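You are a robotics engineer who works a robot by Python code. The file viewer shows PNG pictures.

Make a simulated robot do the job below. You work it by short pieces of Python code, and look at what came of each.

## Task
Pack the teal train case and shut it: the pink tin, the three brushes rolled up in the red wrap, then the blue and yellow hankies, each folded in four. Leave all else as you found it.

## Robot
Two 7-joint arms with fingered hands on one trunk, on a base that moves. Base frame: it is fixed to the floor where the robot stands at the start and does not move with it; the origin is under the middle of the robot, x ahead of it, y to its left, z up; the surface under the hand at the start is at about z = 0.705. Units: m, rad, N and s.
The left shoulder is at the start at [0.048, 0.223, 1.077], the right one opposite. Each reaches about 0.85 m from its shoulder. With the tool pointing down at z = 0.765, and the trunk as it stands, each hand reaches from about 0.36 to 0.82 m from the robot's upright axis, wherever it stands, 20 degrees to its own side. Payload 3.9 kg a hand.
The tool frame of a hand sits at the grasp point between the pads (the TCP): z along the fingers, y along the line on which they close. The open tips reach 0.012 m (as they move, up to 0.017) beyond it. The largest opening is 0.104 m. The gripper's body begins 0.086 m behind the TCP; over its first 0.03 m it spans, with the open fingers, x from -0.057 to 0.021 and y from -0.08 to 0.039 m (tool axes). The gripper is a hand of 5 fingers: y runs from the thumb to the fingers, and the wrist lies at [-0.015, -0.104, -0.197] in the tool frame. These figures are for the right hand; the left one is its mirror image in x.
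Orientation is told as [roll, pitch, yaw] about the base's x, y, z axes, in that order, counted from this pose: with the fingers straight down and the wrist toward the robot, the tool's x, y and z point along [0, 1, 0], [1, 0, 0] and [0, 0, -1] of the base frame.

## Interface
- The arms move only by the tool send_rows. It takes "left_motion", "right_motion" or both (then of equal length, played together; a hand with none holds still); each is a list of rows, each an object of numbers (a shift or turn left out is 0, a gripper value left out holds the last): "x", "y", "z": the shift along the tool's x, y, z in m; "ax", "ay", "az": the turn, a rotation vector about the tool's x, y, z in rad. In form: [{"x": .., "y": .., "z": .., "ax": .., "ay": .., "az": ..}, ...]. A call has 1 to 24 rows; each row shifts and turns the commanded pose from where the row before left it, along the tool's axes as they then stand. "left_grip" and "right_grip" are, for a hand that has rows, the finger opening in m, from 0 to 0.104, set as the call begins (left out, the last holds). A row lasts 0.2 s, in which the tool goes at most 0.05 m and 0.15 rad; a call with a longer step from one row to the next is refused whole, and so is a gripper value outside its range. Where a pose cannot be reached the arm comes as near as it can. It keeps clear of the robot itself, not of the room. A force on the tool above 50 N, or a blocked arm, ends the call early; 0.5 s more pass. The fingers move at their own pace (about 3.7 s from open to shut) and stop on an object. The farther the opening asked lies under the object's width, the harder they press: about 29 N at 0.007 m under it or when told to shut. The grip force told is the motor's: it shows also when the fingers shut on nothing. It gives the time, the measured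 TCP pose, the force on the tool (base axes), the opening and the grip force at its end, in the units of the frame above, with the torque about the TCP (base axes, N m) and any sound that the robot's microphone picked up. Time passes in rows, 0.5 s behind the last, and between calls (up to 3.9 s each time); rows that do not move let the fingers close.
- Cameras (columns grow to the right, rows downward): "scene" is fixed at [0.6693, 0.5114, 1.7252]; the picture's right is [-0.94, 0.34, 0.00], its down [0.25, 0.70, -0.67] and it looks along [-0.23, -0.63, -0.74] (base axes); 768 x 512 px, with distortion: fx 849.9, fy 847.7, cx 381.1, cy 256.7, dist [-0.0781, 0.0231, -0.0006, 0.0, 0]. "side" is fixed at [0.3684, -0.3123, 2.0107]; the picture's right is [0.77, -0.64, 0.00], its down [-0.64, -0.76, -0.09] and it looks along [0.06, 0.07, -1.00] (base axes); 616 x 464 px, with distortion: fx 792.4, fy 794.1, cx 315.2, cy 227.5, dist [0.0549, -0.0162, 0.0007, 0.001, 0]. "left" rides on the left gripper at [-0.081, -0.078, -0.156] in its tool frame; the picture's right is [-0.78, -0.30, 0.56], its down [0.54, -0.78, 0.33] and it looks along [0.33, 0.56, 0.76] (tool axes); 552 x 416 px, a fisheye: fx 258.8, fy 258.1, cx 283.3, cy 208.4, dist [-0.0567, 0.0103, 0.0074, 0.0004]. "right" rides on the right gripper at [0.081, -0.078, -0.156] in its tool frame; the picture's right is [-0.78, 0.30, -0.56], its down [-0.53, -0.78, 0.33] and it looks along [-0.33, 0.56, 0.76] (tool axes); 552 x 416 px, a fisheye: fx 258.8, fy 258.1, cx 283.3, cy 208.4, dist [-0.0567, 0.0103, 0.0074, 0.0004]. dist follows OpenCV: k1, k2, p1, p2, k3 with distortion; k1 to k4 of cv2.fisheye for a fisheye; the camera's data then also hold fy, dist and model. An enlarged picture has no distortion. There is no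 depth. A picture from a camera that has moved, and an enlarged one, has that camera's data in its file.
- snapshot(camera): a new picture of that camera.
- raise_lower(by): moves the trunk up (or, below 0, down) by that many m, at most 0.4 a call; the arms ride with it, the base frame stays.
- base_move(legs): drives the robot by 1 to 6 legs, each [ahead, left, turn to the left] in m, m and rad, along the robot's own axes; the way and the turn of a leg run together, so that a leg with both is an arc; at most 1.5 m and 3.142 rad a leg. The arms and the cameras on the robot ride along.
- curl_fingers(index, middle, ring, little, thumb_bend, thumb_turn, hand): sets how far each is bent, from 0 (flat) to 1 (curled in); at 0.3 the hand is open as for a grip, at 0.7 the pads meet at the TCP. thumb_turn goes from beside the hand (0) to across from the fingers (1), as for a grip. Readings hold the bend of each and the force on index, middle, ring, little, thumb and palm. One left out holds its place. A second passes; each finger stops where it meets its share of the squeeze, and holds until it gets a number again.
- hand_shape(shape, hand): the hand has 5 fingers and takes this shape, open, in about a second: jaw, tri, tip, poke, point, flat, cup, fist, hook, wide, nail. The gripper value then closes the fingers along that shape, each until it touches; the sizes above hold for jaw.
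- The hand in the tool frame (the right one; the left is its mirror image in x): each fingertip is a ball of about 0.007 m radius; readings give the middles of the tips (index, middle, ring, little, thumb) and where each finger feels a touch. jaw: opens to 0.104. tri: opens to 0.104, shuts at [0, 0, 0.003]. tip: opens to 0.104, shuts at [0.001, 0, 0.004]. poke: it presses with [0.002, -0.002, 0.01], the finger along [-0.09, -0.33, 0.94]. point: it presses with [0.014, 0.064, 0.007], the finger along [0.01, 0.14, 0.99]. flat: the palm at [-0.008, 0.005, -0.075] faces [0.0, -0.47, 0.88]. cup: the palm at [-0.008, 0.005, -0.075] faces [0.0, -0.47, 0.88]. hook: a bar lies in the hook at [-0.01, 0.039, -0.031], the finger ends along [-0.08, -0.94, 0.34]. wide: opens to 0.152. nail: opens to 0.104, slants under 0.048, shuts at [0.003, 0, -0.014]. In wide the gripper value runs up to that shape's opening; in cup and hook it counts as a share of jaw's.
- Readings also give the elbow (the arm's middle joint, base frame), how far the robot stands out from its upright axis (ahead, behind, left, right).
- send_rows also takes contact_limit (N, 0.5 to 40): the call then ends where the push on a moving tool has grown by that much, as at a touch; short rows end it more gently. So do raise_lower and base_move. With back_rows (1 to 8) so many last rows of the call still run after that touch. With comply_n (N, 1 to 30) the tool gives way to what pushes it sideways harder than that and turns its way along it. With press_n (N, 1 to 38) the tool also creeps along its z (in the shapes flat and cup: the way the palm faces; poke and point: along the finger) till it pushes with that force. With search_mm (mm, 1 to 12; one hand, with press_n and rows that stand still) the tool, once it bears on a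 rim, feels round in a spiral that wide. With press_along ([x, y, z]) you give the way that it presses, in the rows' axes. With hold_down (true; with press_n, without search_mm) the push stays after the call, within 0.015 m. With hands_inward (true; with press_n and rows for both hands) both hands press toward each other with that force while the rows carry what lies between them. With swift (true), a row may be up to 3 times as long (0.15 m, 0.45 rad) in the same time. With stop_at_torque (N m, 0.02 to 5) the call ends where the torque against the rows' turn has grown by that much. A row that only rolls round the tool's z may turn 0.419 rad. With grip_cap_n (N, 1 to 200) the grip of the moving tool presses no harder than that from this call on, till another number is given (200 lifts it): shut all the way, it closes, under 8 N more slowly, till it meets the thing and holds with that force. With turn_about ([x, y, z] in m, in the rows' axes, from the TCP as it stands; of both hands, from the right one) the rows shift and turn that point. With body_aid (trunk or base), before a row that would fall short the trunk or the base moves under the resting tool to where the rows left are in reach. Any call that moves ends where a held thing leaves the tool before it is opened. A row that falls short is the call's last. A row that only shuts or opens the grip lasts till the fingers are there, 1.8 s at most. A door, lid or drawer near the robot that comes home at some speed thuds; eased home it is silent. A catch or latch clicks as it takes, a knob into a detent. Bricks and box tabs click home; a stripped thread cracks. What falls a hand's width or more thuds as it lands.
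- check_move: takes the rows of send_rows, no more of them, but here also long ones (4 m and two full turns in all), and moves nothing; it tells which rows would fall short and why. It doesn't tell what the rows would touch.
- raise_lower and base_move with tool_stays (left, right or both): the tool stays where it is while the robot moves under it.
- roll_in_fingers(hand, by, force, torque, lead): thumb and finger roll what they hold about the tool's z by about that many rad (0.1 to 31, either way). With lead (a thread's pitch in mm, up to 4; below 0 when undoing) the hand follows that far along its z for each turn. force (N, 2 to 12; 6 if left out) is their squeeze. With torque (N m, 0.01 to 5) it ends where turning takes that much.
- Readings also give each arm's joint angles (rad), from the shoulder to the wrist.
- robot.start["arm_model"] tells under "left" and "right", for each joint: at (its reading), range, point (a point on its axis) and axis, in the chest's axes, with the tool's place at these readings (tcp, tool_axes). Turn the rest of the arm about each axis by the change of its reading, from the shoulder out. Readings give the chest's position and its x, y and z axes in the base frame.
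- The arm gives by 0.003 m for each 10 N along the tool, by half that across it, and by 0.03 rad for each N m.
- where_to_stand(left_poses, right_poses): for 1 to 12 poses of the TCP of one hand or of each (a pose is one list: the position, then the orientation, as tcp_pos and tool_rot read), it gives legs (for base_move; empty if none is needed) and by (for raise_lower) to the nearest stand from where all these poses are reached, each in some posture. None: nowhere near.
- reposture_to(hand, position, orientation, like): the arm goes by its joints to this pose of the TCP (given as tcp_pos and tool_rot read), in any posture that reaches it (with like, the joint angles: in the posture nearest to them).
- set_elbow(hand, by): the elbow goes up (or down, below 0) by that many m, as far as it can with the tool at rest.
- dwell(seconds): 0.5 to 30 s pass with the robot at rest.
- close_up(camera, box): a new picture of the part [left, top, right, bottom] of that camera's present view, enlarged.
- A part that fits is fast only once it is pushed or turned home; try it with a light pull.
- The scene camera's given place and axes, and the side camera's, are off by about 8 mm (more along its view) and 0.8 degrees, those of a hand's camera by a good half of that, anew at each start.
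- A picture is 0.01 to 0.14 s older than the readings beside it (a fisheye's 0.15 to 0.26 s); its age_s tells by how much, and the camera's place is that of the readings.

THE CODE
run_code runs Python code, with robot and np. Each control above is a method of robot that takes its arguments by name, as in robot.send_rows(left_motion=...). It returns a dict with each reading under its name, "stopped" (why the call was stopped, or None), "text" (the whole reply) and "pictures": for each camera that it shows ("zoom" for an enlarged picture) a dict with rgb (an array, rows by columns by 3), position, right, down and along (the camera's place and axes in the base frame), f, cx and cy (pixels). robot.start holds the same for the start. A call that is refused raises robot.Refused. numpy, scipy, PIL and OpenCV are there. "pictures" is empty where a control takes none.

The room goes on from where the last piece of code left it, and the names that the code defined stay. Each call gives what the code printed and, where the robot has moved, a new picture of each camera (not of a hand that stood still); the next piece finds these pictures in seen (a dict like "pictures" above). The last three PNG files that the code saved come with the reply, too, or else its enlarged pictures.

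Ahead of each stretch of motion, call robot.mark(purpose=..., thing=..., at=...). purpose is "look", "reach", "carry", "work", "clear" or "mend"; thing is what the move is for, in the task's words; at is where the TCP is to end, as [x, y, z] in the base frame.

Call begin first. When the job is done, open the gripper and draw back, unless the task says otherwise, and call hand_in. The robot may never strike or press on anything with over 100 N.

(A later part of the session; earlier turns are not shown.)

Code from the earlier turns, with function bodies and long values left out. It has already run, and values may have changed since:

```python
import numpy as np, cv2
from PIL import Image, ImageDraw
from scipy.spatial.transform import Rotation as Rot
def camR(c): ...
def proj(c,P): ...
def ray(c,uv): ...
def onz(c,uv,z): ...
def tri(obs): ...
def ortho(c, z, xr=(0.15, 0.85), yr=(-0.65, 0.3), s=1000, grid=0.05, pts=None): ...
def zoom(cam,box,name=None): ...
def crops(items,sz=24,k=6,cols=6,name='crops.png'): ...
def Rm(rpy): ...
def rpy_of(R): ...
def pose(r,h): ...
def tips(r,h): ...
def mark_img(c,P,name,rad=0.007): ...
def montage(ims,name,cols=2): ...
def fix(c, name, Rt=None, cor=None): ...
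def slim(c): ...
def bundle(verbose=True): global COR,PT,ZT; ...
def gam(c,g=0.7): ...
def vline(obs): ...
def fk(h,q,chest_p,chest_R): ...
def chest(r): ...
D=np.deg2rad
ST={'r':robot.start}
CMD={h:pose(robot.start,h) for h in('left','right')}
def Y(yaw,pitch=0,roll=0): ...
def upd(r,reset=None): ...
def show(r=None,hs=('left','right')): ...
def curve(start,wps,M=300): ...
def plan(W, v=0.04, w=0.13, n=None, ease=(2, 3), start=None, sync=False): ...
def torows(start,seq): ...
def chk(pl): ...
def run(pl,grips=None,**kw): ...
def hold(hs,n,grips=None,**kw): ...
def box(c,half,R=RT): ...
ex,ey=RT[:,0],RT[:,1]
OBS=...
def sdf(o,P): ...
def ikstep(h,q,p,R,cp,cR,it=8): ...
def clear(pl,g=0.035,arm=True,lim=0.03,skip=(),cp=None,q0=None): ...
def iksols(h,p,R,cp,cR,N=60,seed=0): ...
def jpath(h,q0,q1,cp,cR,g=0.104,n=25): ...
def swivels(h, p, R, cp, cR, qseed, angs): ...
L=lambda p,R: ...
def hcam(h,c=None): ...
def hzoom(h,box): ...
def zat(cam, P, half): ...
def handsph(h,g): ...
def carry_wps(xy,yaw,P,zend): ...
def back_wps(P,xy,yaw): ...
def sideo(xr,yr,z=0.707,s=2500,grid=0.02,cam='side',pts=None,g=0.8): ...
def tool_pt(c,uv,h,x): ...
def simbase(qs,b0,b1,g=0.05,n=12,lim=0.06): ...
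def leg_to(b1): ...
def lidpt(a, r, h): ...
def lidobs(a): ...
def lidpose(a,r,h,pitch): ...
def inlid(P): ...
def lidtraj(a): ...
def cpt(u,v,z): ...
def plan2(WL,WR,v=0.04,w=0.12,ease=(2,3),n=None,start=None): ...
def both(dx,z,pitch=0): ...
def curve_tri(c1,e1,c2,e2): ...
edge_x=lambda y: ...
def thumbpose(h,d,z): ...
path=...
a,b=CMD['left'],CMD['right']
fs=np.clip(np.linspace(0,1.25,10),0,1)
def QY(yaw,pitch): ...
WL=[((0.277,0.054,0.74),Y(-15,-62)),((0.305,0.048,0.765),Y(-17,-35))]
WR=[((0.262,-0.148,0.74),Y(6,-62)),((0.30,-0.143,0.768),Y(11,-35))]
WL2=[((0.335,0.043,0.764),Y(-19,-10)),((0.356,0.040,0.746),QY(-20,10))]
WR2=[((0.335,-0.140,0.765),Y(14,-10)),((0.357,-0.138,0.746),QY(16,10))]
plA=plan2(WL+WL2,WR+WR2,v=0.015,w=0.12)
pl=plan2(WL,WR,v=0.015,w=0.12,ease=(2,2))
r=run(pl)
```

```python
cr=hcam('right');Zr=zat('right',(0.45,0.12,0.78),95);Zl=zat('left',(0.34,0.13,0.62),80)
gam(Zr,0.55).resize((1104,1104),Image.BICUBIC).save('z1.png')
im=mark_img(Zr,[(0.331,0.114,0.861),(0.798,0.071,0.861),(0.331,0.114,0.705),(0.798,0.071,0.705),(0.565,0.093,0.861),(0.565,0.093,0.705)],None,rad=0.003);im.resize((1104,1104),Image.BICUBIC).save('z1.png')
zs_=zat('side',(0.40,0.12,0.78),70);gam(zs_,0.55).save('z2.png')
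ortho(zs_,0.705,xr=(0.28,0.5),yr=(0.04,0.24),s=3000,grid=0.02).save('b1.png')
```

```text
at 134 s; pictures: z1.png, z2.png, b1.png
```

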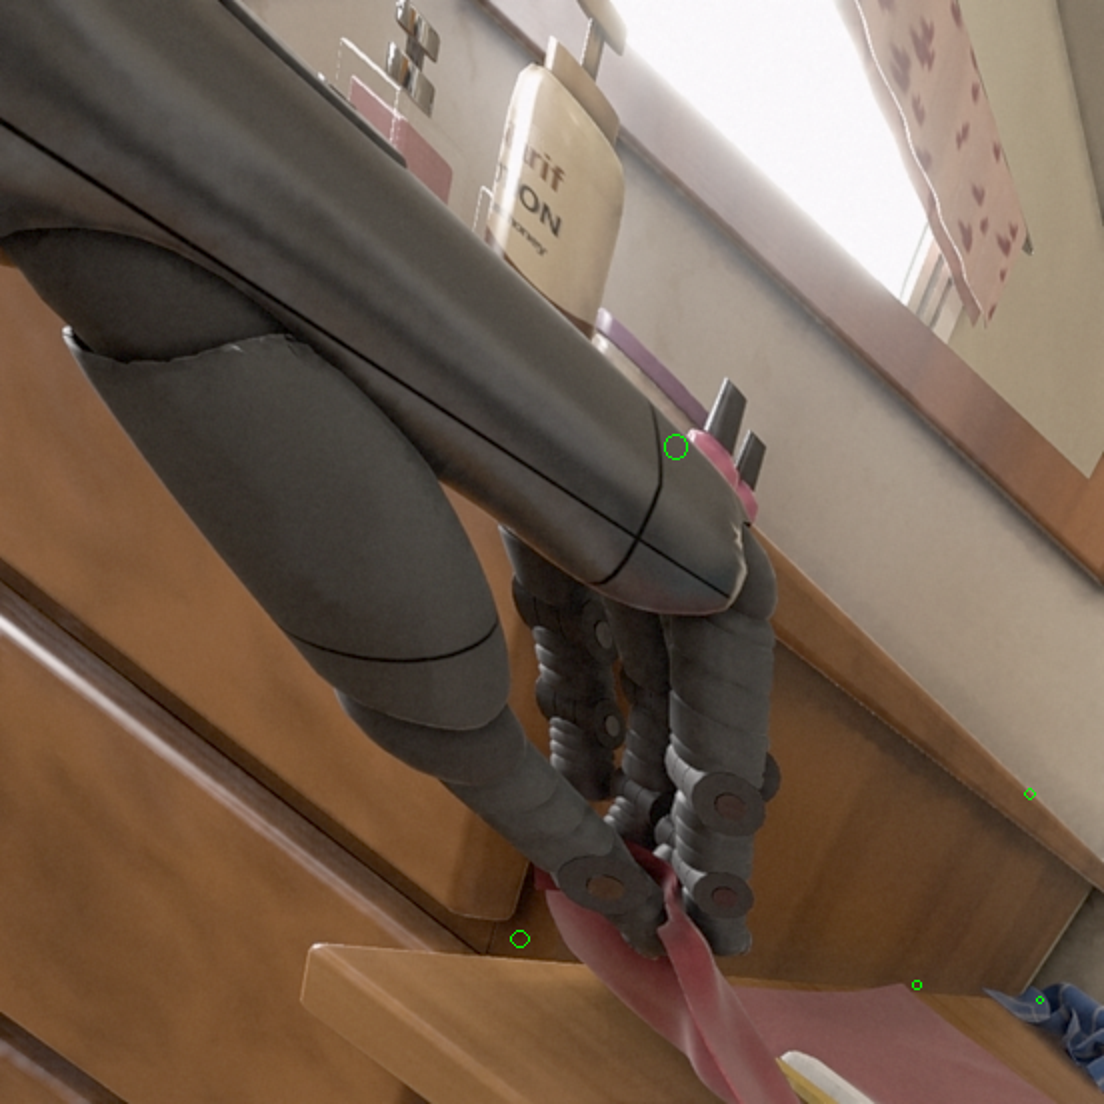

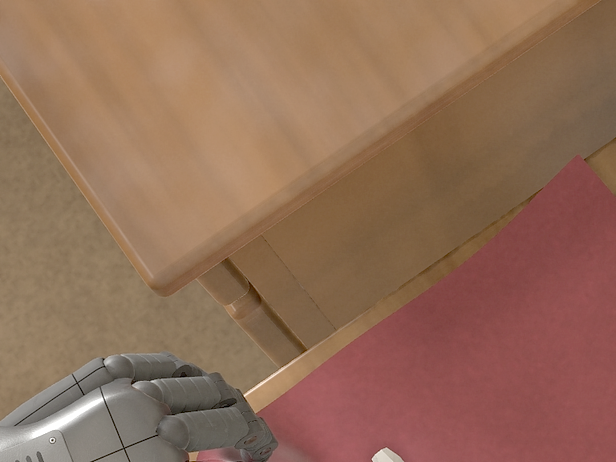

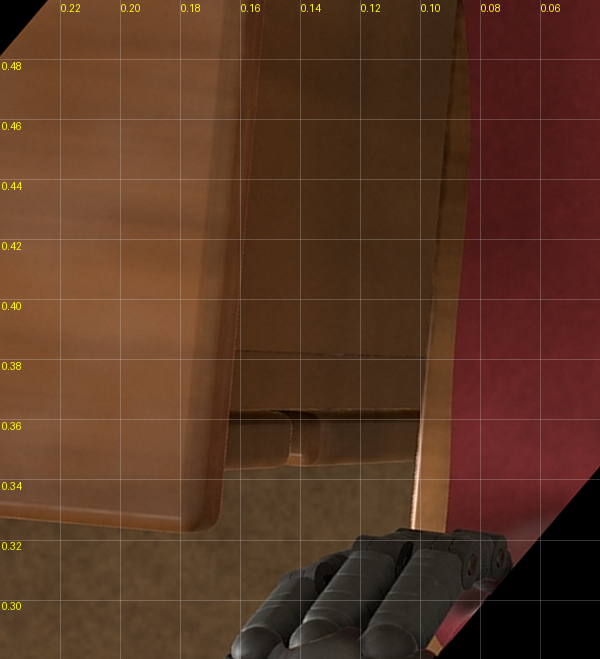

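```python
OBS['chest']=box(np.array([0.565,0.093,0.848])+ey*0.4,(0.236,0.4,0.013))
OBS['carc']=box(np.array([0.572,0.093,0.42])+ey*0.42,(0.229,0.4,0.42))
WL=[((0.318,0.060,0.765),Y(-14,-35)),((0.345,0.061,0.757),Y(-12,-32)),((0.362,0.061,0.742),Y(-12,-30))]
WR=[((0.315,-0.149,0.767),Y(8,-35)),((0.343,-0.149,0.758),Y(5,-32)),((0.361,-0.149,0.742),Y(4,-30))]
pl=plan2(WL,WR,v=0.012,w=0.12,ease=(2,2));clear(pl,0.0,skip=('table',),lim=0.025);r=chk(pl)
r=run(pl);show()
montage([gam(zat('left',CMD['left'][0],110)),gam(zat('right',CMD['right'][0],110))],'m1.png')
sideo((0.22,0.56),(-0.22,0.12),z=0.715,s=2500).save('b1.png')
gam(zat('scene',(0.35,-0.05,0.72),90)).save('z1.png')
```

```text
left 8 rows {('chest', 'pip'): (0.001, 2), ('chest', 'palm'): (-0.009, 4), ('carc', 'pip'): (0.013, 7), ('carc', 'palm'): (0.007, 7)} ('ikerr 0.000', 'elbow', array([0.066, 0.384, 0.942]), 'q', array([ 0.97,  0.98, -1.46,  2.06, -0.27, -0.97,  1.59]))
right 8 rows {('cF', 'palm'): (0.003, 3), ('cF', 'pip'): (0.01, 1), ('cL', 'palm'): (0.003, 3), ('cL', 'pip'): (0.009, 2)} ('ikerr 0.000', 'elbow', array([ 0.094, -0.463,  0.921]), 'q', array([ 1.17,  0.48, -1.65,  1.86, -0.19, -1.25,  1.62]))
arm-arm 0.028 7
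every row is in reach
left fingertips at the last pose, as now bent (base frame): [[0.366, 0.053, 0.74], [0.366, 0.073, 0.738], [0.366, 0.088, 0.741], [0.366, 0.104, 0.753], [0.357, 0.061, 0.734]]
right fingertips at the last pose, as now bent (base frame): [[0.365, -0.142, 0.741], [0.364, -0.161, 0.739], [0.363, -0.176, 0.742], [0.359, -0.191, 0.753], [0.357, -0.149, 0.736]]
t 136.2 stopped None base [-0.1749, -0.0796, -0.09] chest [-0.1661, -0.0817, 1.0803]
left [0.3614 0.0613 0.7419] [ -0.2 -30.  -11.6] err [-0.6  0.3 -0.1] F [0.1, -0.3, 0.0] w 0.0 g 4.9 ff [0.0, 0.1, 0.0, 0.0, 0.1, 0.0] elbow [0.066, 0.383, 0.946] q [0.986, 0.983, -1.475, 2.066, -0.279, -0.979, 1.609]
right [ 0.3612 -0.149   0.7422] [  0.5 -29.9   3.8] err [0.2 0.  0.2] F [2.8, -0.9, 0.9] w 0.0 g 5.6 ff [0.0, 0.1, 0.1, 0.0, 0.0, 0.0] elbow [0.094, -0.465, 0.92] q [1.166, 0.482, -1.649, 1.869, -0.188, -1.25, 1.618]
at 136 s; pictures: scene, right, left, side, m1.png, b1.png, z1.png
```

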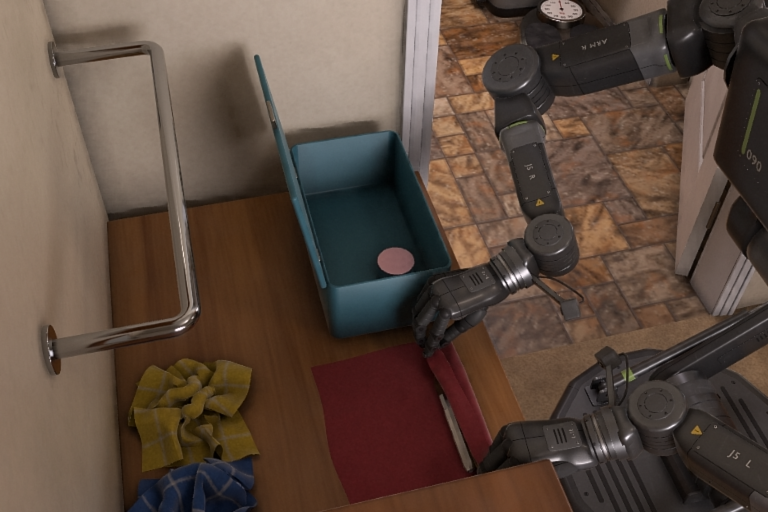

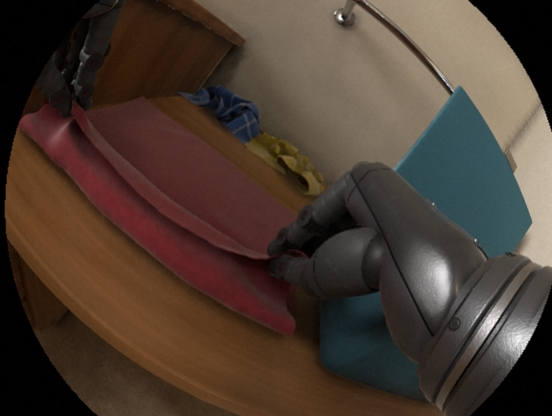

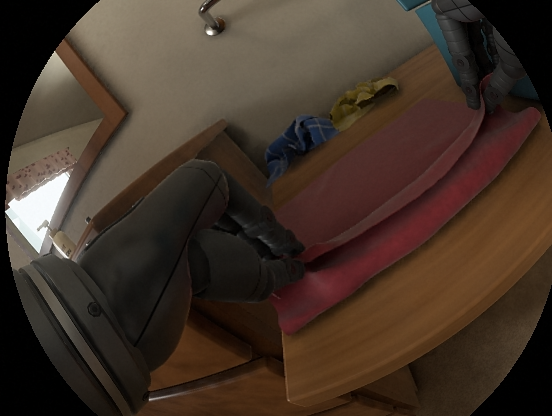

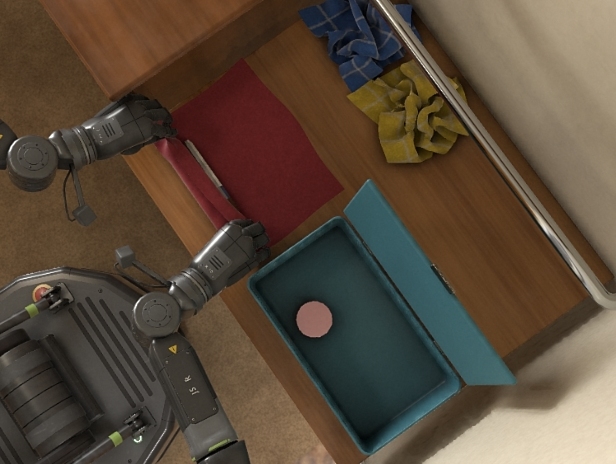

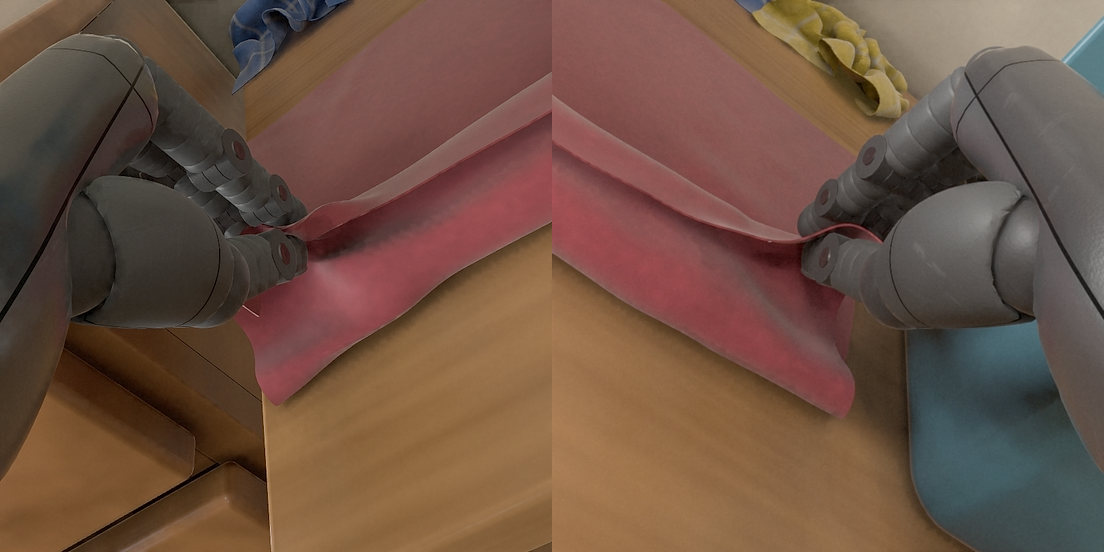

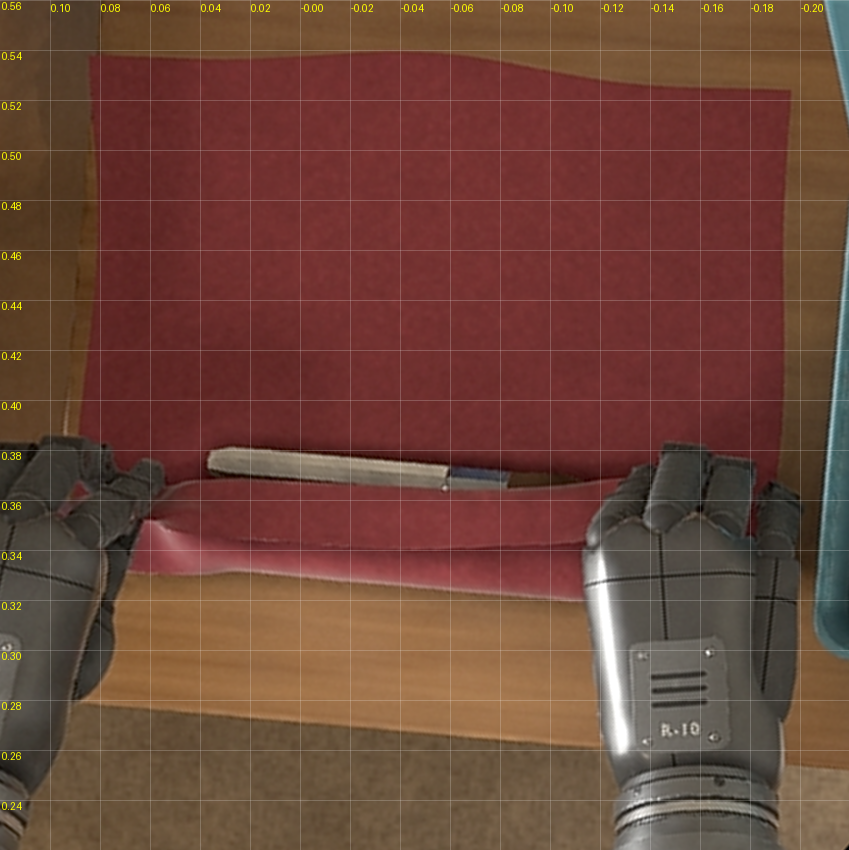

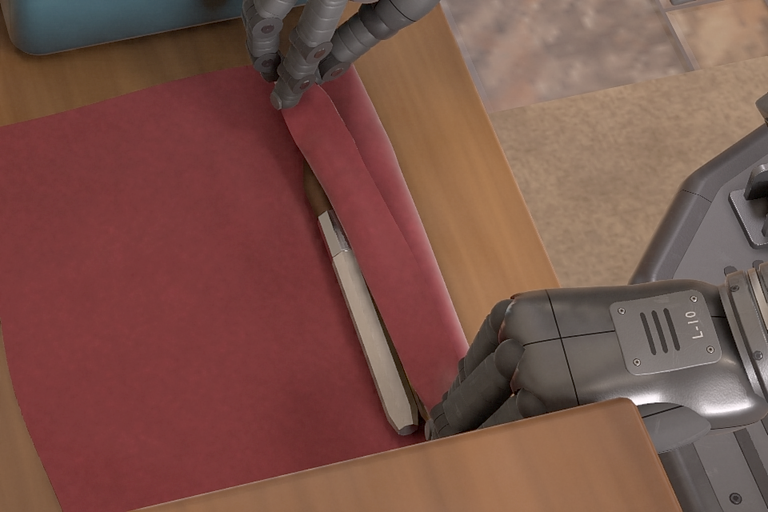

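```python
WL=[((0.364,0.054,0.742),Y(-10,-30)),((0.385,0.048,0.738),Y(-9,-28)),((0.412,0.046,0.729),Y(-9,-26))]
WR=[((0.363,-0.147,0.742),Y(4,-30)),((0.380,-0.146,0.738),Y(2,-28)),((0.403,-0.147,0.729),Y(1,-26))]
pl=plan2(WL,WR,v=0.009,w=0.12,ease=(1,2));clear(pl,0.012,skip=('table',),lim=0.025);r=chk(pl)
```

```text
left 8 rows {('chest', 'palm'): (0.002, 4), ('chest', 'pip'): (0.021, 0), ('carc', 'palm'): (0.013, 0), ('carc', 'pip'): (0.018, 0), ('chest', 'flange'): (0.008, 7)} ('ikerr 0.000', 'elbow', array([0.103, 0.35 , 0.937]), 'q', array([ 1.07,  0.84, -1.47,  1.87, -0.1 , -0.97,  1.52]))
right 8 rows {('cF', 'palm'): (0.004, 1), ('cL', 'palm'): (0.005, 1), ('cL', 'pip'): (0.015, 0), ('cF', 'flange'): (0.014, 7), ('cL', 'flange'): (0.014, 7)} ('ikerr 0.000', 'elbow', array([ 0.111, -0.439,  0.925]), 'q', array([ 1.2 ,  0.4 , -1.62,  1.68, -0.06, -1.18,  1.58]))
arm-arm -0.008 6
every row is in reach
left fingertips at the last pose, as now bent (base frame): [[0.416, 0.04, 0.727], [0.415, 0.058, 0.725], [0.415, 0.073, 0.728], [0.415, 0.089, 0.74], [0.406, 0.047, 0.722]]
right fingertips at the last pose, as now bent (base frame): [[0.407, -0.14, 0.727], [0.405, -0.159, 0.726], [0.404, -0.174, 0.729], [0.399, -0.189, 0.741], [0.399, -0.147, 0.723]]
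at 136 s; pictures: scene, side
```

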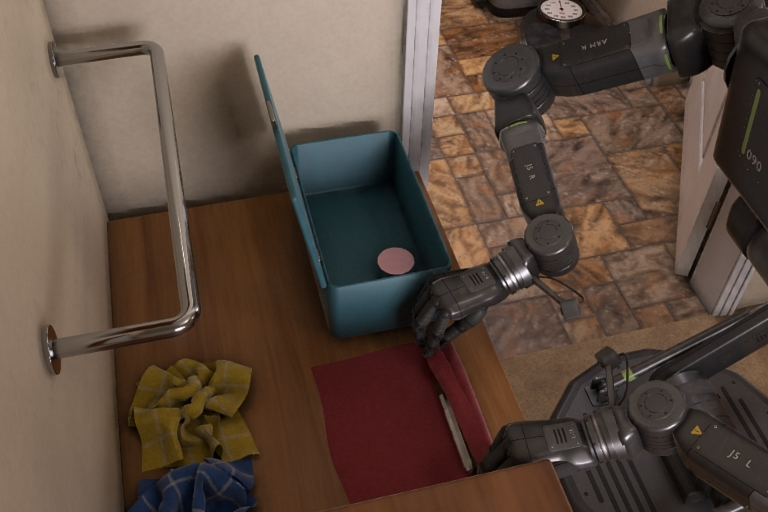

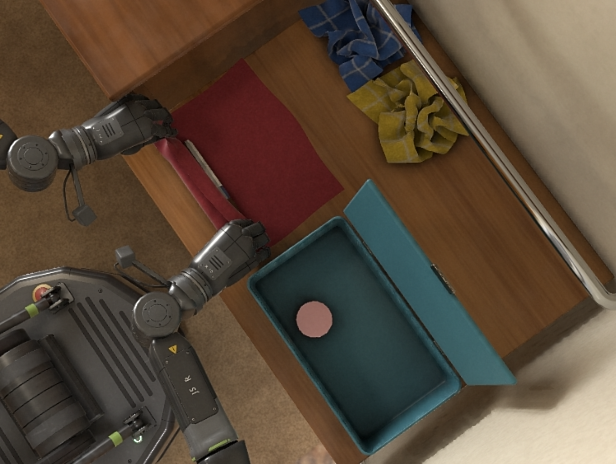

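```python
WL=[((0.364,0.054,0.742),Y(-11,-30)),((0.385,0.046,0.738),Y(-11,-31)),((0.414,0.043,0.731),Y(-11,-32))]
WR=[((0.363,-0.146,0.742),Y(4,-28)),((0.380,-0.144,0.738),Y(3,-22)),((0.404,-0.145,0.729),Y(3,-16))]
pl=plan2(WL,WR,v=0.009,w=0.12,ease=(1,2));clear(pl,0.012,skip=('table',),lim=0.025)
pl={h:[CMD[h]]*2+s for h,s in pl.items()}
r=run(pl,{'left':0.012,'right':0.012});show()
montage([gam(zat('left',CMD['left'][0],110)),gam(zat('right',CMD['right'][0],110))],'m1.png')
sideo((0.22,0.56),(-0.22,0.12),z=0.715,s=2500).save('b1.png')
gam(zat('scene',(0.37,-0.05,0.72),90)).save('z1.png')
```

```text
left 8 rows {('chest', 'palm'): (0.002, 0), ('chest', 'pip'): (0.021, 0), ('carc', 'palm'): (0.013, 0), ('carc', 'pip'): (0.018, 0), ('chest', 'flange'): (0.013, 7)} ('ikerr 0.000', 'elbow', array([0.094, 0.353, 0.929]), 'q', array([ 1.02,  0.85, -1.46,  1.86, -0.29, -0.92,  1.61]))
right 8 rows {('cF', 'palm'): (0.005, 0), ('cL', 'palm'): (0.005, 0), ('cL', 'pip'): (0.016, 0), ('cF', 'flange'): (0.014, 7), ('cL', 'flange'): (0.014, 7)} ('ikerr 0.000', 'elbow', array([ 0.123, -0.437,  0.945]), 'q', array([ 1.27,  0.39, -1.59,  1.64,  0.23, -1.13,  1.43]))
arm-arm 0.009 2
t 139.4 stopped None base [-0.175, -0.0796, -0.09] chest [-0.1658, -0.0817, 1.0803]
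left [0.4136 0.0434 0.7308] [ -0.3 -31.8 -10.7] err [-0.4  0.4 -0.2] F [0.1, -0.4, 0.0] w 0.0123 g 0.0 ff [0.0, 0.1, 0.1, 0.0, 0.0, 0.0] elbow [0.092, 0.353, 0.932] q [1.021, 0.855, -1.463, 1.866, -0.286, -0.918, 1.621]
right [ 0.4045 -0.1449  0.7298] [  0.2 -16.2   2.8] err [0.5 0.1 0.8] F [1.1, -0.4, 0.6] w 0.0114 g 0.1 ff [0.0, 0.1, 0.1, 0.0, 0.1, 0.1] elbow [0.122, -0.439, 0.944] q [1.271, 0.387, -1.587, 1.639, 0.22, -1.138, 1.433]
at 139 s; pictures: scene, right, left, side, m1.png, b1.png, z1.png
```

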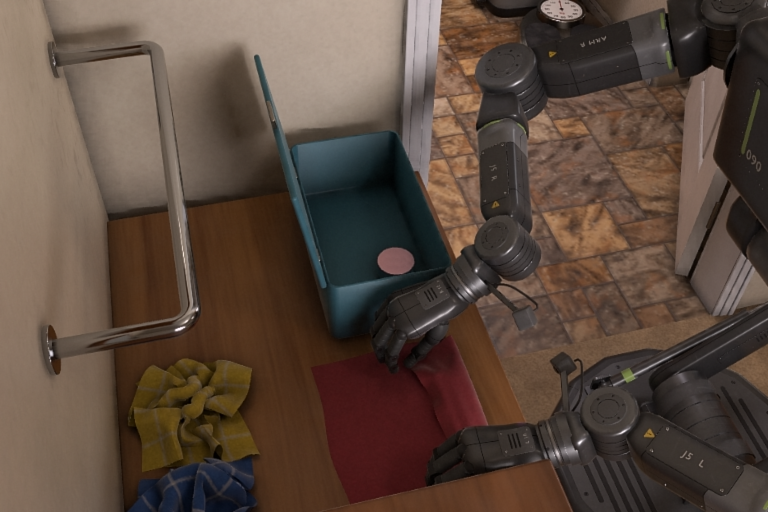

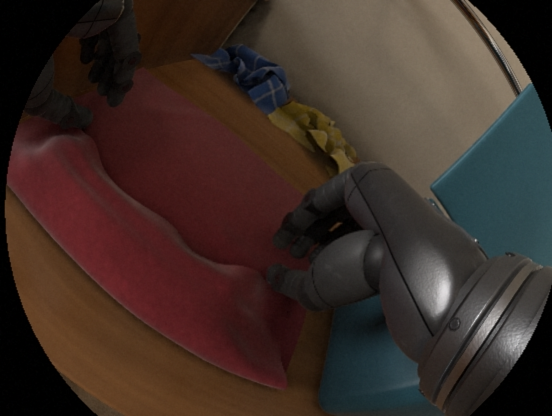

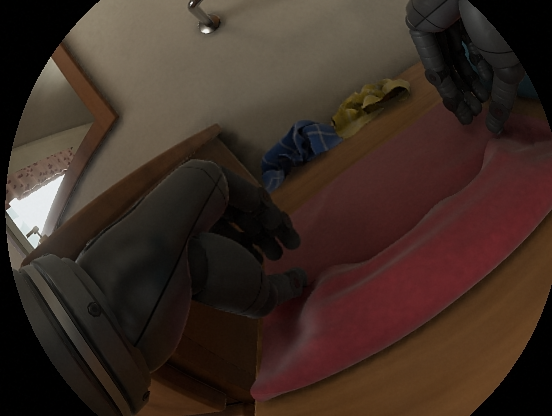

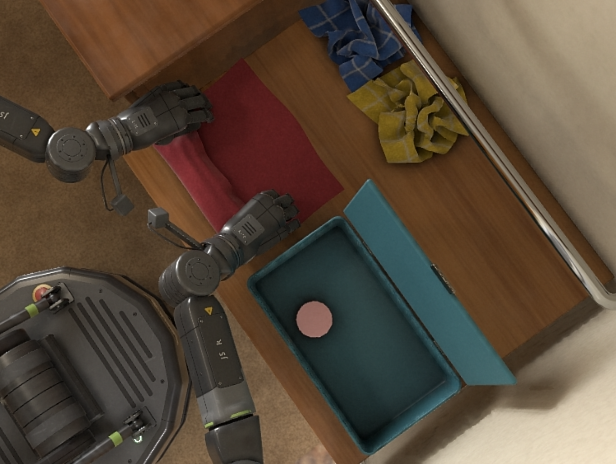

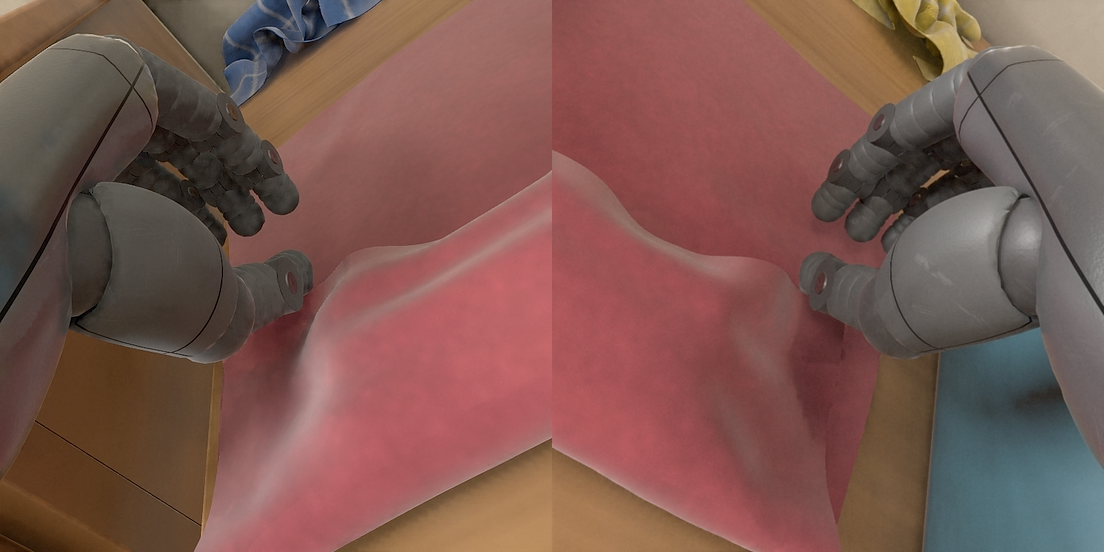

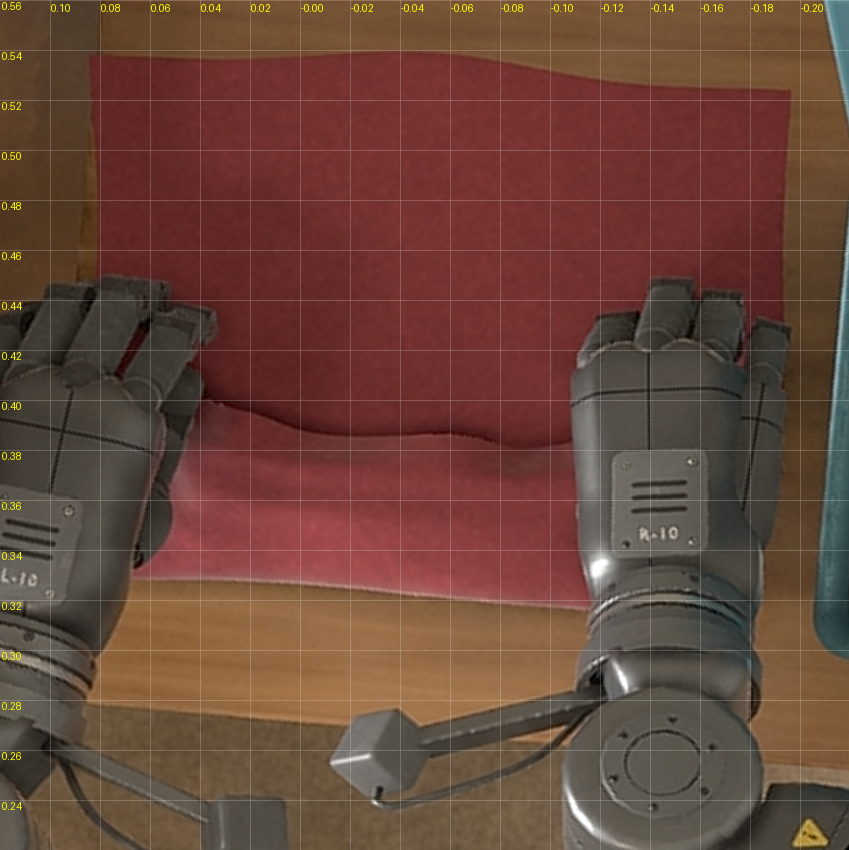

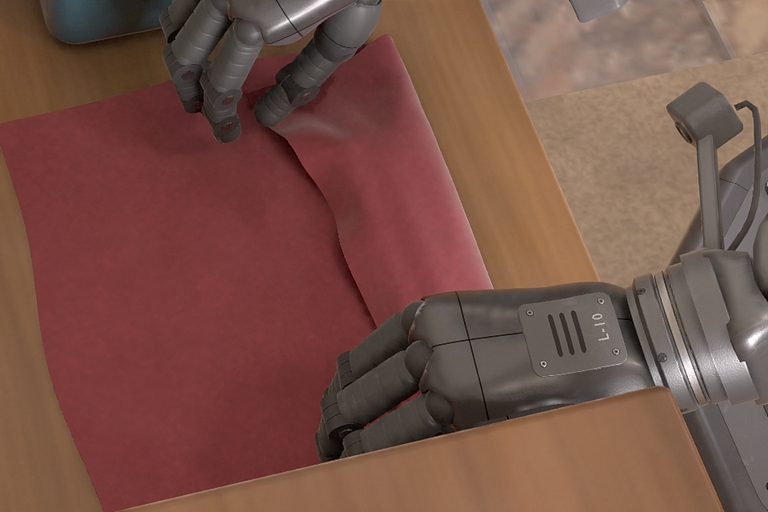

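```python
def gate(pl,g=0.03,minc=0.003,skip=('table',),arm=True):
    import io,contextlib
    worst=1
    for h,s in pl.items():
        names,A,rad=handsph(h,g)
        for p,R in s:
            P=p+A@R.T
            for on,o in OBS.items():
                if on not in skip: worst=min(worst,(sdf(o,P)-rad).min())
    q=clear(pl,g,skip=skip,lim=0.025,arm=arm);r=chk(pl)
    assert worst>=minc,'clearance %.3f'%worst
    assert 'every row is in reach' in r['text']
    return q
WL=[((0.408,0.036,0.748),Y(-12,-30)),((0.33,0.035,0.775),Y(-18,-25)),((0.265,0.07,0.83),Y(-28,-15)),((0.27,0.12,0.91),Y(-35,-5))]
WR=[((0.402,-0.143,0.748),Y(3,-16)),((0.37,-0.135,0.765),Y(3,-18)),((0.32,-0.08,0.79),Y(0,-20)),((0.285,-0.035,0.785),Y(-4,-22))]
pl=plan2(WL,WR,v=0.035,w=0.12,ease=(2,3));gate(pl,0.03)
robot.mark(purpose='reach',thing='brushes in the red wrap',at=[0.285,-0.035,0.75])
r=run(pl,{'left':0.05,'right':0.06});r=upd(robot.hand_shape(shape='flat',hand='right'));show();print(r['right_fingertips'],r['right_bend']);print(tips(r,'right'))
sideo((0.22,0.56),(-0.22,0.12),z=0.715,s=2500).save('b1.png')
gam(zat('left',(0.33,-0.05,0.75),110)).resize((828,828),Image.BICUBIC).save('z1.png')
```

```text
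left 11 rows {('chest', 'flange'): (0.013, 0), ('chest', 'palm'): (0.003, 1), ('chest', 'pip'): (0.019, 5), ('carc', 'palm'): (0.021, 0)} ('ikerr 0.000', 'elbow', array([0.004, 0.448, 1.073]), 'q', array([ 1.67,  1.38, -1.44,  2.31,  1.3 , -0.98,  0.5 ]))
right 11 rows {('cF', 'flange'): (0.021, 0), ('cL', 'flange'): (0.021, 0), ('cL', 'palm'): (0.013, 0), ('cL', 'pip'): (0.025, 0), ('cF', 'palm'): (0.025, 2)} ('ikerr 0.000', 'elbow', array([ 0.141, -0.34 ,  0.922]), 'q', array([ 1.22,  0.08, -1.64,  1.89,  0.05, -1.78,  1.64]))
arm-arm 0.014 0
every row is in reach
left fingertips at the last pose, as now bent (base frame): [[0.277, 0.108, 0.907], [0.287, 0.122, 0.907], [0.297, 0.135, 0.911], [0.305, 0.147, 0.923], [0.258, 0.129, 0.906]]
right fingertips at the last pose, as now bent (base frame): [[0.299, -0.03, 0.787], [0.298, -0.047, 0.787], [0.296, -0.064, 0.791], [0.291, -0.079, 0.803], [0.273, -0.034, 0.778]]
Traceback (most recent call last):
  File "code71", line 17, in <module>
    pl=plan2(WL,WR,v=0.035,w=0.12,ease=(2,3));gate(pl,0.03)
                                              ~~~~^^^^^^^^^
  File "code71", line 12, in gate
    assert worst>=minc,'clearance %.3f'%worst
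           ^^^^^^^^^^^
AssertionError: clearance 0.003
at 139 s; pictures: scene, side
```

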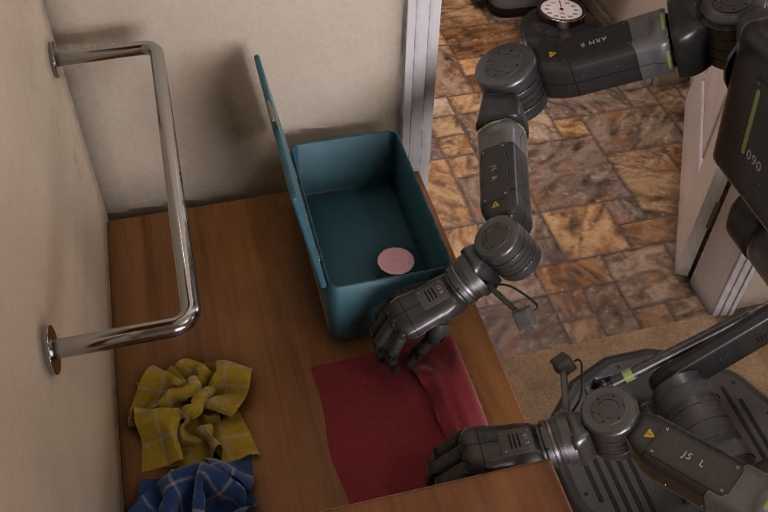

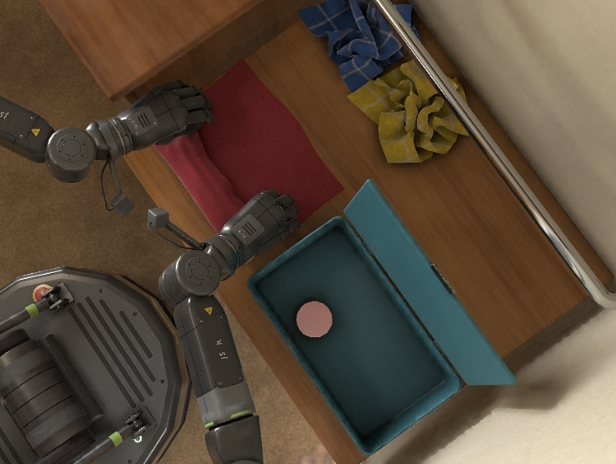

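```python
WL=[((0.409,0.029,0.748),Y(-14,-30)),((0.33,0.027,0.772),Y(-20,-25)),((0.26,0.065,0.83),Y(-28,-15)),((0.27,0.12,0.91),Y(-35,-5))]
WR=[((0.402,-0.143,0.748),Y(5,-14)),((0.37,-0.135,0.765),Y(4,-15)),((0.32,-0.085,0.79),Y(0,-20)),((0.285,-0.035,0.785),Y(-4,-22))]
pl=plan2(WL,WR,v=0.035,w=0.12,ease=(2,3));gate(pl,0.012)
robot.mark(purpose='reach',thing='brushes in the red wrap',at=[0.285,-0.035,0.75])
r=run(pl);r=upd(robot.hand_shape(shape='flat',hand='right'));show();print(r['right_fingertips'],r['right_bend']);print(tips(r,'right'))
sideo((0.22,0.56),(-0.22,0.12),z=0.715,s=2500).save('b1.png')
gam(zat('left',(0.33,-0.05,0.75),110)).resize((828,828),Image.BICUBIC).save('z1.png')
```

```text
left 11 rows {('chest', 'flange'): (0.014, 0), ('chest', 'palm'): (0.007, 1), ('carc', 'palm'): (0.024, 0)} ('ikerr 0.000', 'elbow', array([0.004, 0.448, 1.074]), 'q', array([ 1.68,  1.38, -1.45,  2.31,  1.3 , -0.98,  0.5 ]))
right 11 rows {('cF', 'flange'): (0.02, 0), ('cL', 'flange'): (0.02, 0), ('cL', 'palm'): (0.012, 0), ('cL', 'pip'): (0.025, 0)} ('ikerr 0.000', 'elbow', array([ 0.142, -0.34 ,  0.925]), 'q', array([ 1.23,  0.08, -1.64,  1.89,  0.06, -1.78,  1.65]))
arm-arm 0.019 0
every row is in reach
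left fingertips at the last pose, as now bent (base frame): [[0.277, 0.108, 0.907], [0.287, 0.122, 0.907], [0.297, 0.135, 0.911], [0.305, 0.147, 0.923], [0.258, 0.129, 0.906]]
right fingertips at the last pose, as now bent (base frame): [[0.299, -0.03, 0.787], [0.298, -0.047, 0.787], [0.296, -0.064, 0.791], [0.291, -0.079, 0.803], [0.273, -0.034, 0.778]]
t 142.9 stopped None base [-0.175, -0.0796, -0.09] chest [-0.1667, -0.0804, 1.0807]
left [0.2699 0.1208 0.91  ] [ -0.1  -4.8 -35. ] err [-0.1  0.8  0. ] F [-0.1, -0.1, 0.1] w 0.0123 g 0.1 ff [0.0, 0.0, 0.0, 0.0, 0.0, 0.0] elbow [0.002, 0.445, 1.072] q [1.604, 1.381, -1.368, 2.3, 1.307, -0.993, 0.482]
right [ 0.2851 -0.0354  0.7858] [  0.1 -21.9  -4.1] err [ 0.1 -0.4  0.8] F [2.1, -1.0, 0.6] w 0.096 g 0.0 ff [0.0, 0.0, 0.1, 0.1, 0.0, 0.0] elbow [0.14, -0.342, 0.924] q [1.229, 0.082, -1.635, 1.89, 0.061, -1.784, 1.642]
[[0.0121, 0.0905, -0.0197], [-0.0111, 0.1035, -0.0174], [-0.0316, 0.092, -0.0186], [-0.055, 0.07, -0.0297], [0.0453, 0.0535, -0.0445]] [0.05, 0.02, 0.05, 0.1, 0.34, 0.2]
[[ 0.3624 -0.0288  0.8378]
 [ 0.3736 -0.0529  0.8405]
 [ 0.3611 -0.0725  0.8373]
 [ 0.335  -0.0941  0.8394]
 [ 0.3212  0.0074  0.8471]]
at 143 s; pictures: scene, right, left, side, b1.png, z1.png
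```

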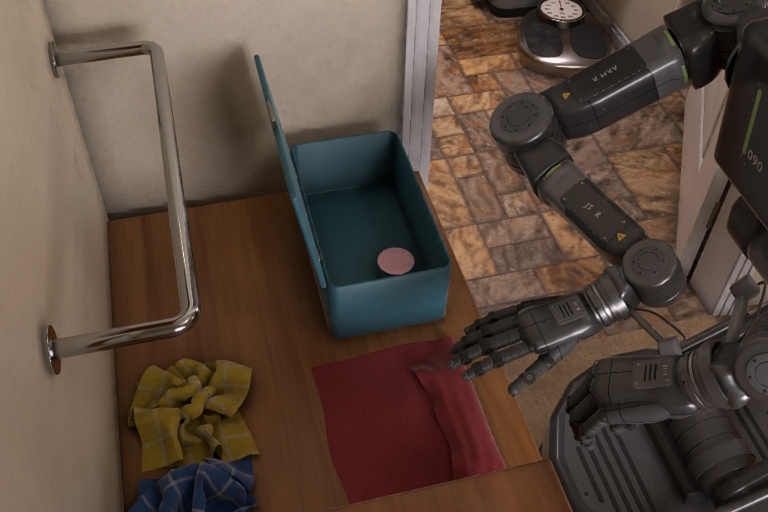

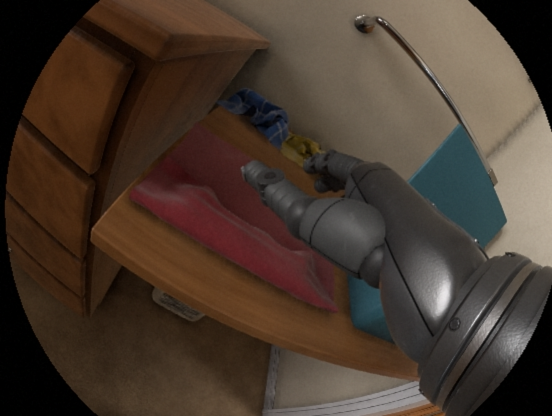

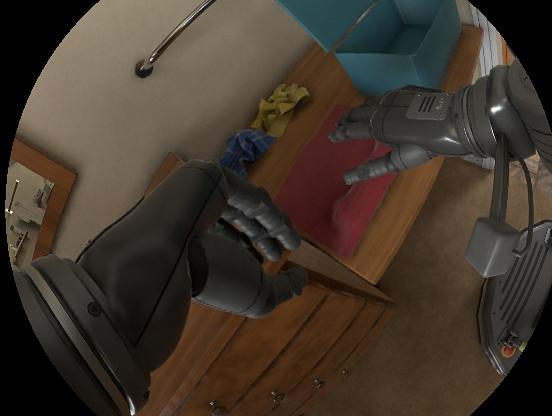

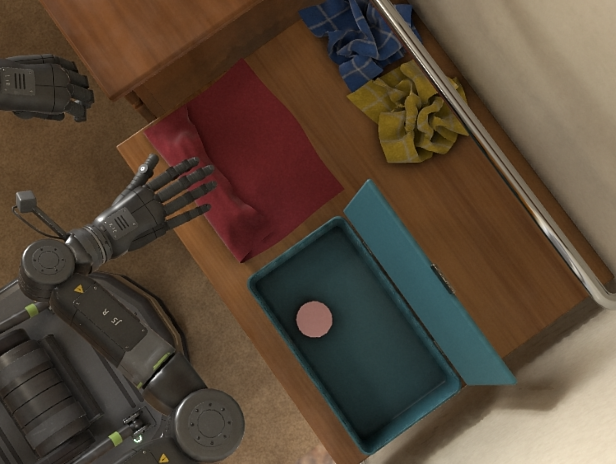

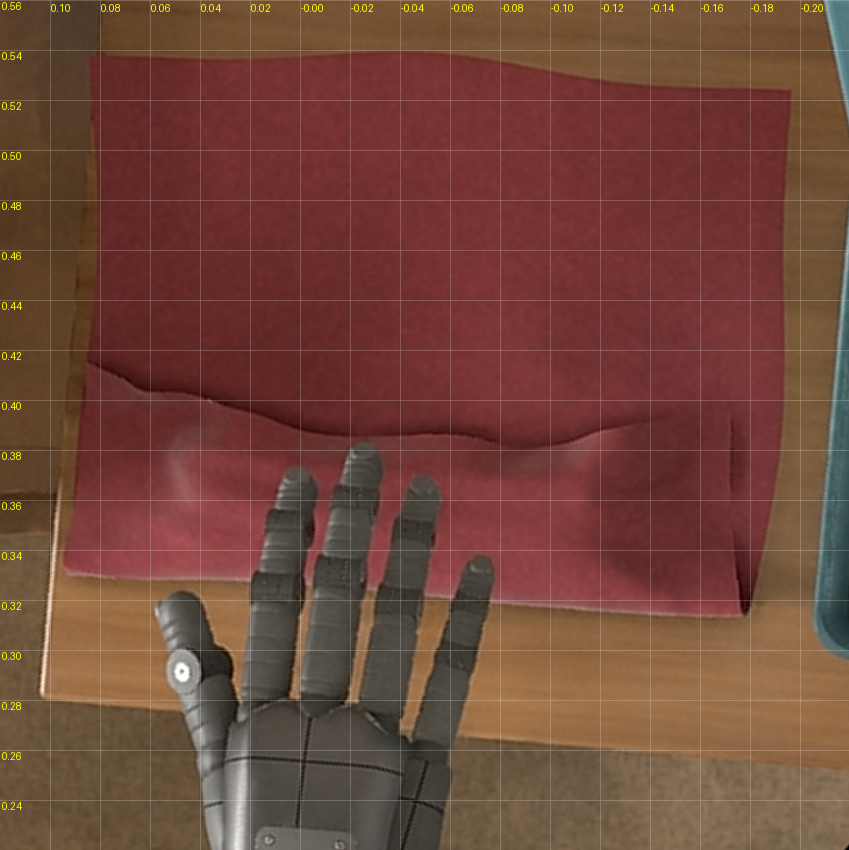

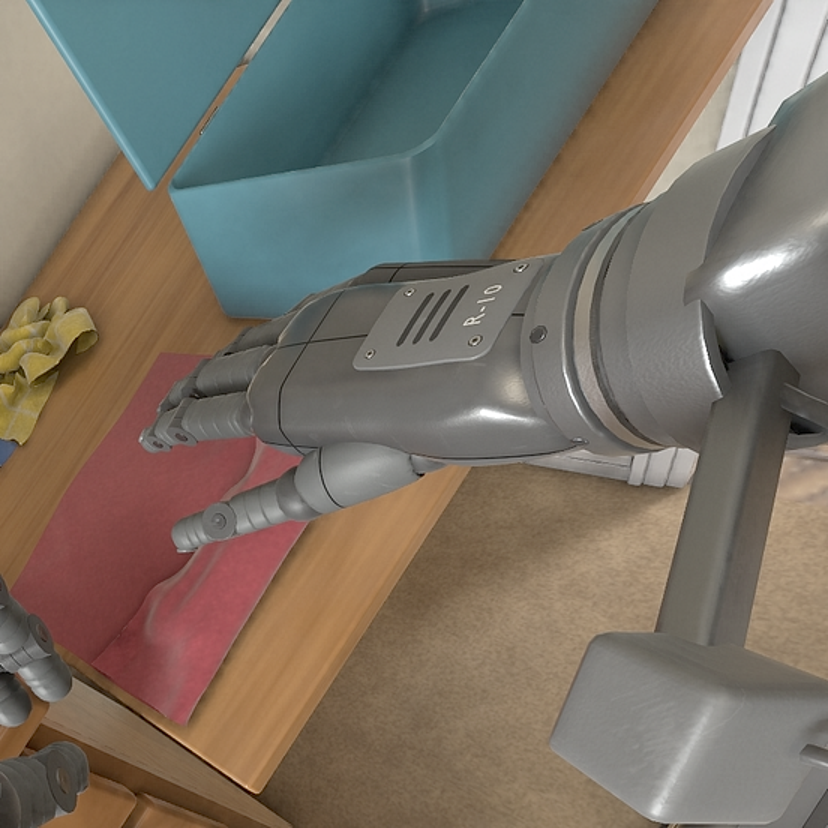

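```python
RF=Y(-3.5,-31);fx=np.array([np.cos(D(-3.5)),np.sin(D(-3.5)),0])
pF=np.array([0.305,-0.028,0])
pl=plan({'right':[(pF+[0,0,0.71],RF),(pF+[0,0,0.672],RF)]},v=0.035,w=0.1,ease=(2,4));r=chk(pl)
r=run(pl);show(hs=['right']);print(tips(r,'right'))
robot.mark(purpose='work',thing='brushes in the red wrap',at=[0.45,-0.036,0.67])
r=hold(['right'],5,press_n=3.5);show(hs=['right'])
p=CMD['right'][0]
r=run({'right':[(p+fx*d,RF) for d in (0.004,0.012,0.02,0.028,0.036,0.04)]},press_n=3.5);show(hs=['right']);print(tips(r,'right'))
sideo((0.26,0.60),(-0.22,0.12),z=0.715,s=2500).save('b1.png')
gam(zat('scene',(0.39,-0.05,0.72),90)).save('z1.png')
gam(zat('right',(0.38,0.0,0.72),70)).save('z2.png')
```

```text
every row is in reach
right fingertips at the last pose, as now bent (base frame): [[0.374, -0.02, 0.737], [0.385, -0.044, 0.741], [0.373, -0.064, 0.736], [0.346, -0.086, 0.734], [0.331, 0.016, 0.739]]
t 144.5 stopped None base [-0.175, -0.0796, -0.09] chest [-0.1668, -0.0803, 1.0807]
right [ 0.305  -0.0279  0.6724] [  0.1 -31.2  -3.6] err [0.  0.1 0.4] F [2.9, -0.7, 1.2] w 0.0 g 0.0 ff [0.0, 0.0, 0.0, 0.0, 0.0, 0.0] elbow [0.114, -0.321, 0.88] q [1.082, 0.024, -1.876, 1.56, -0.248, -1.581, 1.866]
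[[ 0.3749 -0.0203  0.7431]
 [ 0.3846 -0.0442  0.7447]
 [ 0.3742 -0.0657  0.744 ]
 [ 0.348  -0.0864  0.7426]
 [ 0.3315  0.0112  0.7421]]
t 146.0 stopped None base [-0.175, -0.0796, -0.09] chest [-0.1668, -0.0803, 1.0807]
right [ 0.3059 -0.0276  0.6688] [  0.1 -31.1  -3.6] err [0. 0. 0.] F [2.7, -1.1, 1.0] w 0.0 g 0.1 ff [0.1, 0.0, 0.1, 0.0, 0.1, 0.1] elbow [0.112, -0.32, 0.878] q [1.077, 0.023, -1.876, 1.546, -0.251, -1.573, 1.871]
t 147.6 stopped None base [-0.175, -0.0796, -0.09] chest [-0.1666, -0.0803, 1.0807]
right [ 0.3458 -0.0302  0.6646] [  0.  -31.1  -3.6] err [0. 0. 0.] F [2.9, -1.0, 0.8] w 0.0 g 0.0 ff [0.1, 0.1, 0.1, 0.1, 0.0, 0.1] elbow [0.1159, -0.317, 0.883] q [1.093, 0.012, -1.836, 1.424, -0.236, -1.45, 1.857]
[[ 0.4159 -0.0226  0.7351]
 [ 0.4256 -0.0465  0.7367]
 [ 0.4151 -0.0679  0.7361]
 [ 0.3888 -0.0886  0.7348]
 [ 0.3725  0.009   0.7342]]
at 148 s; pictures: scene, right, side, b1.png, z1.png, z2.png
```

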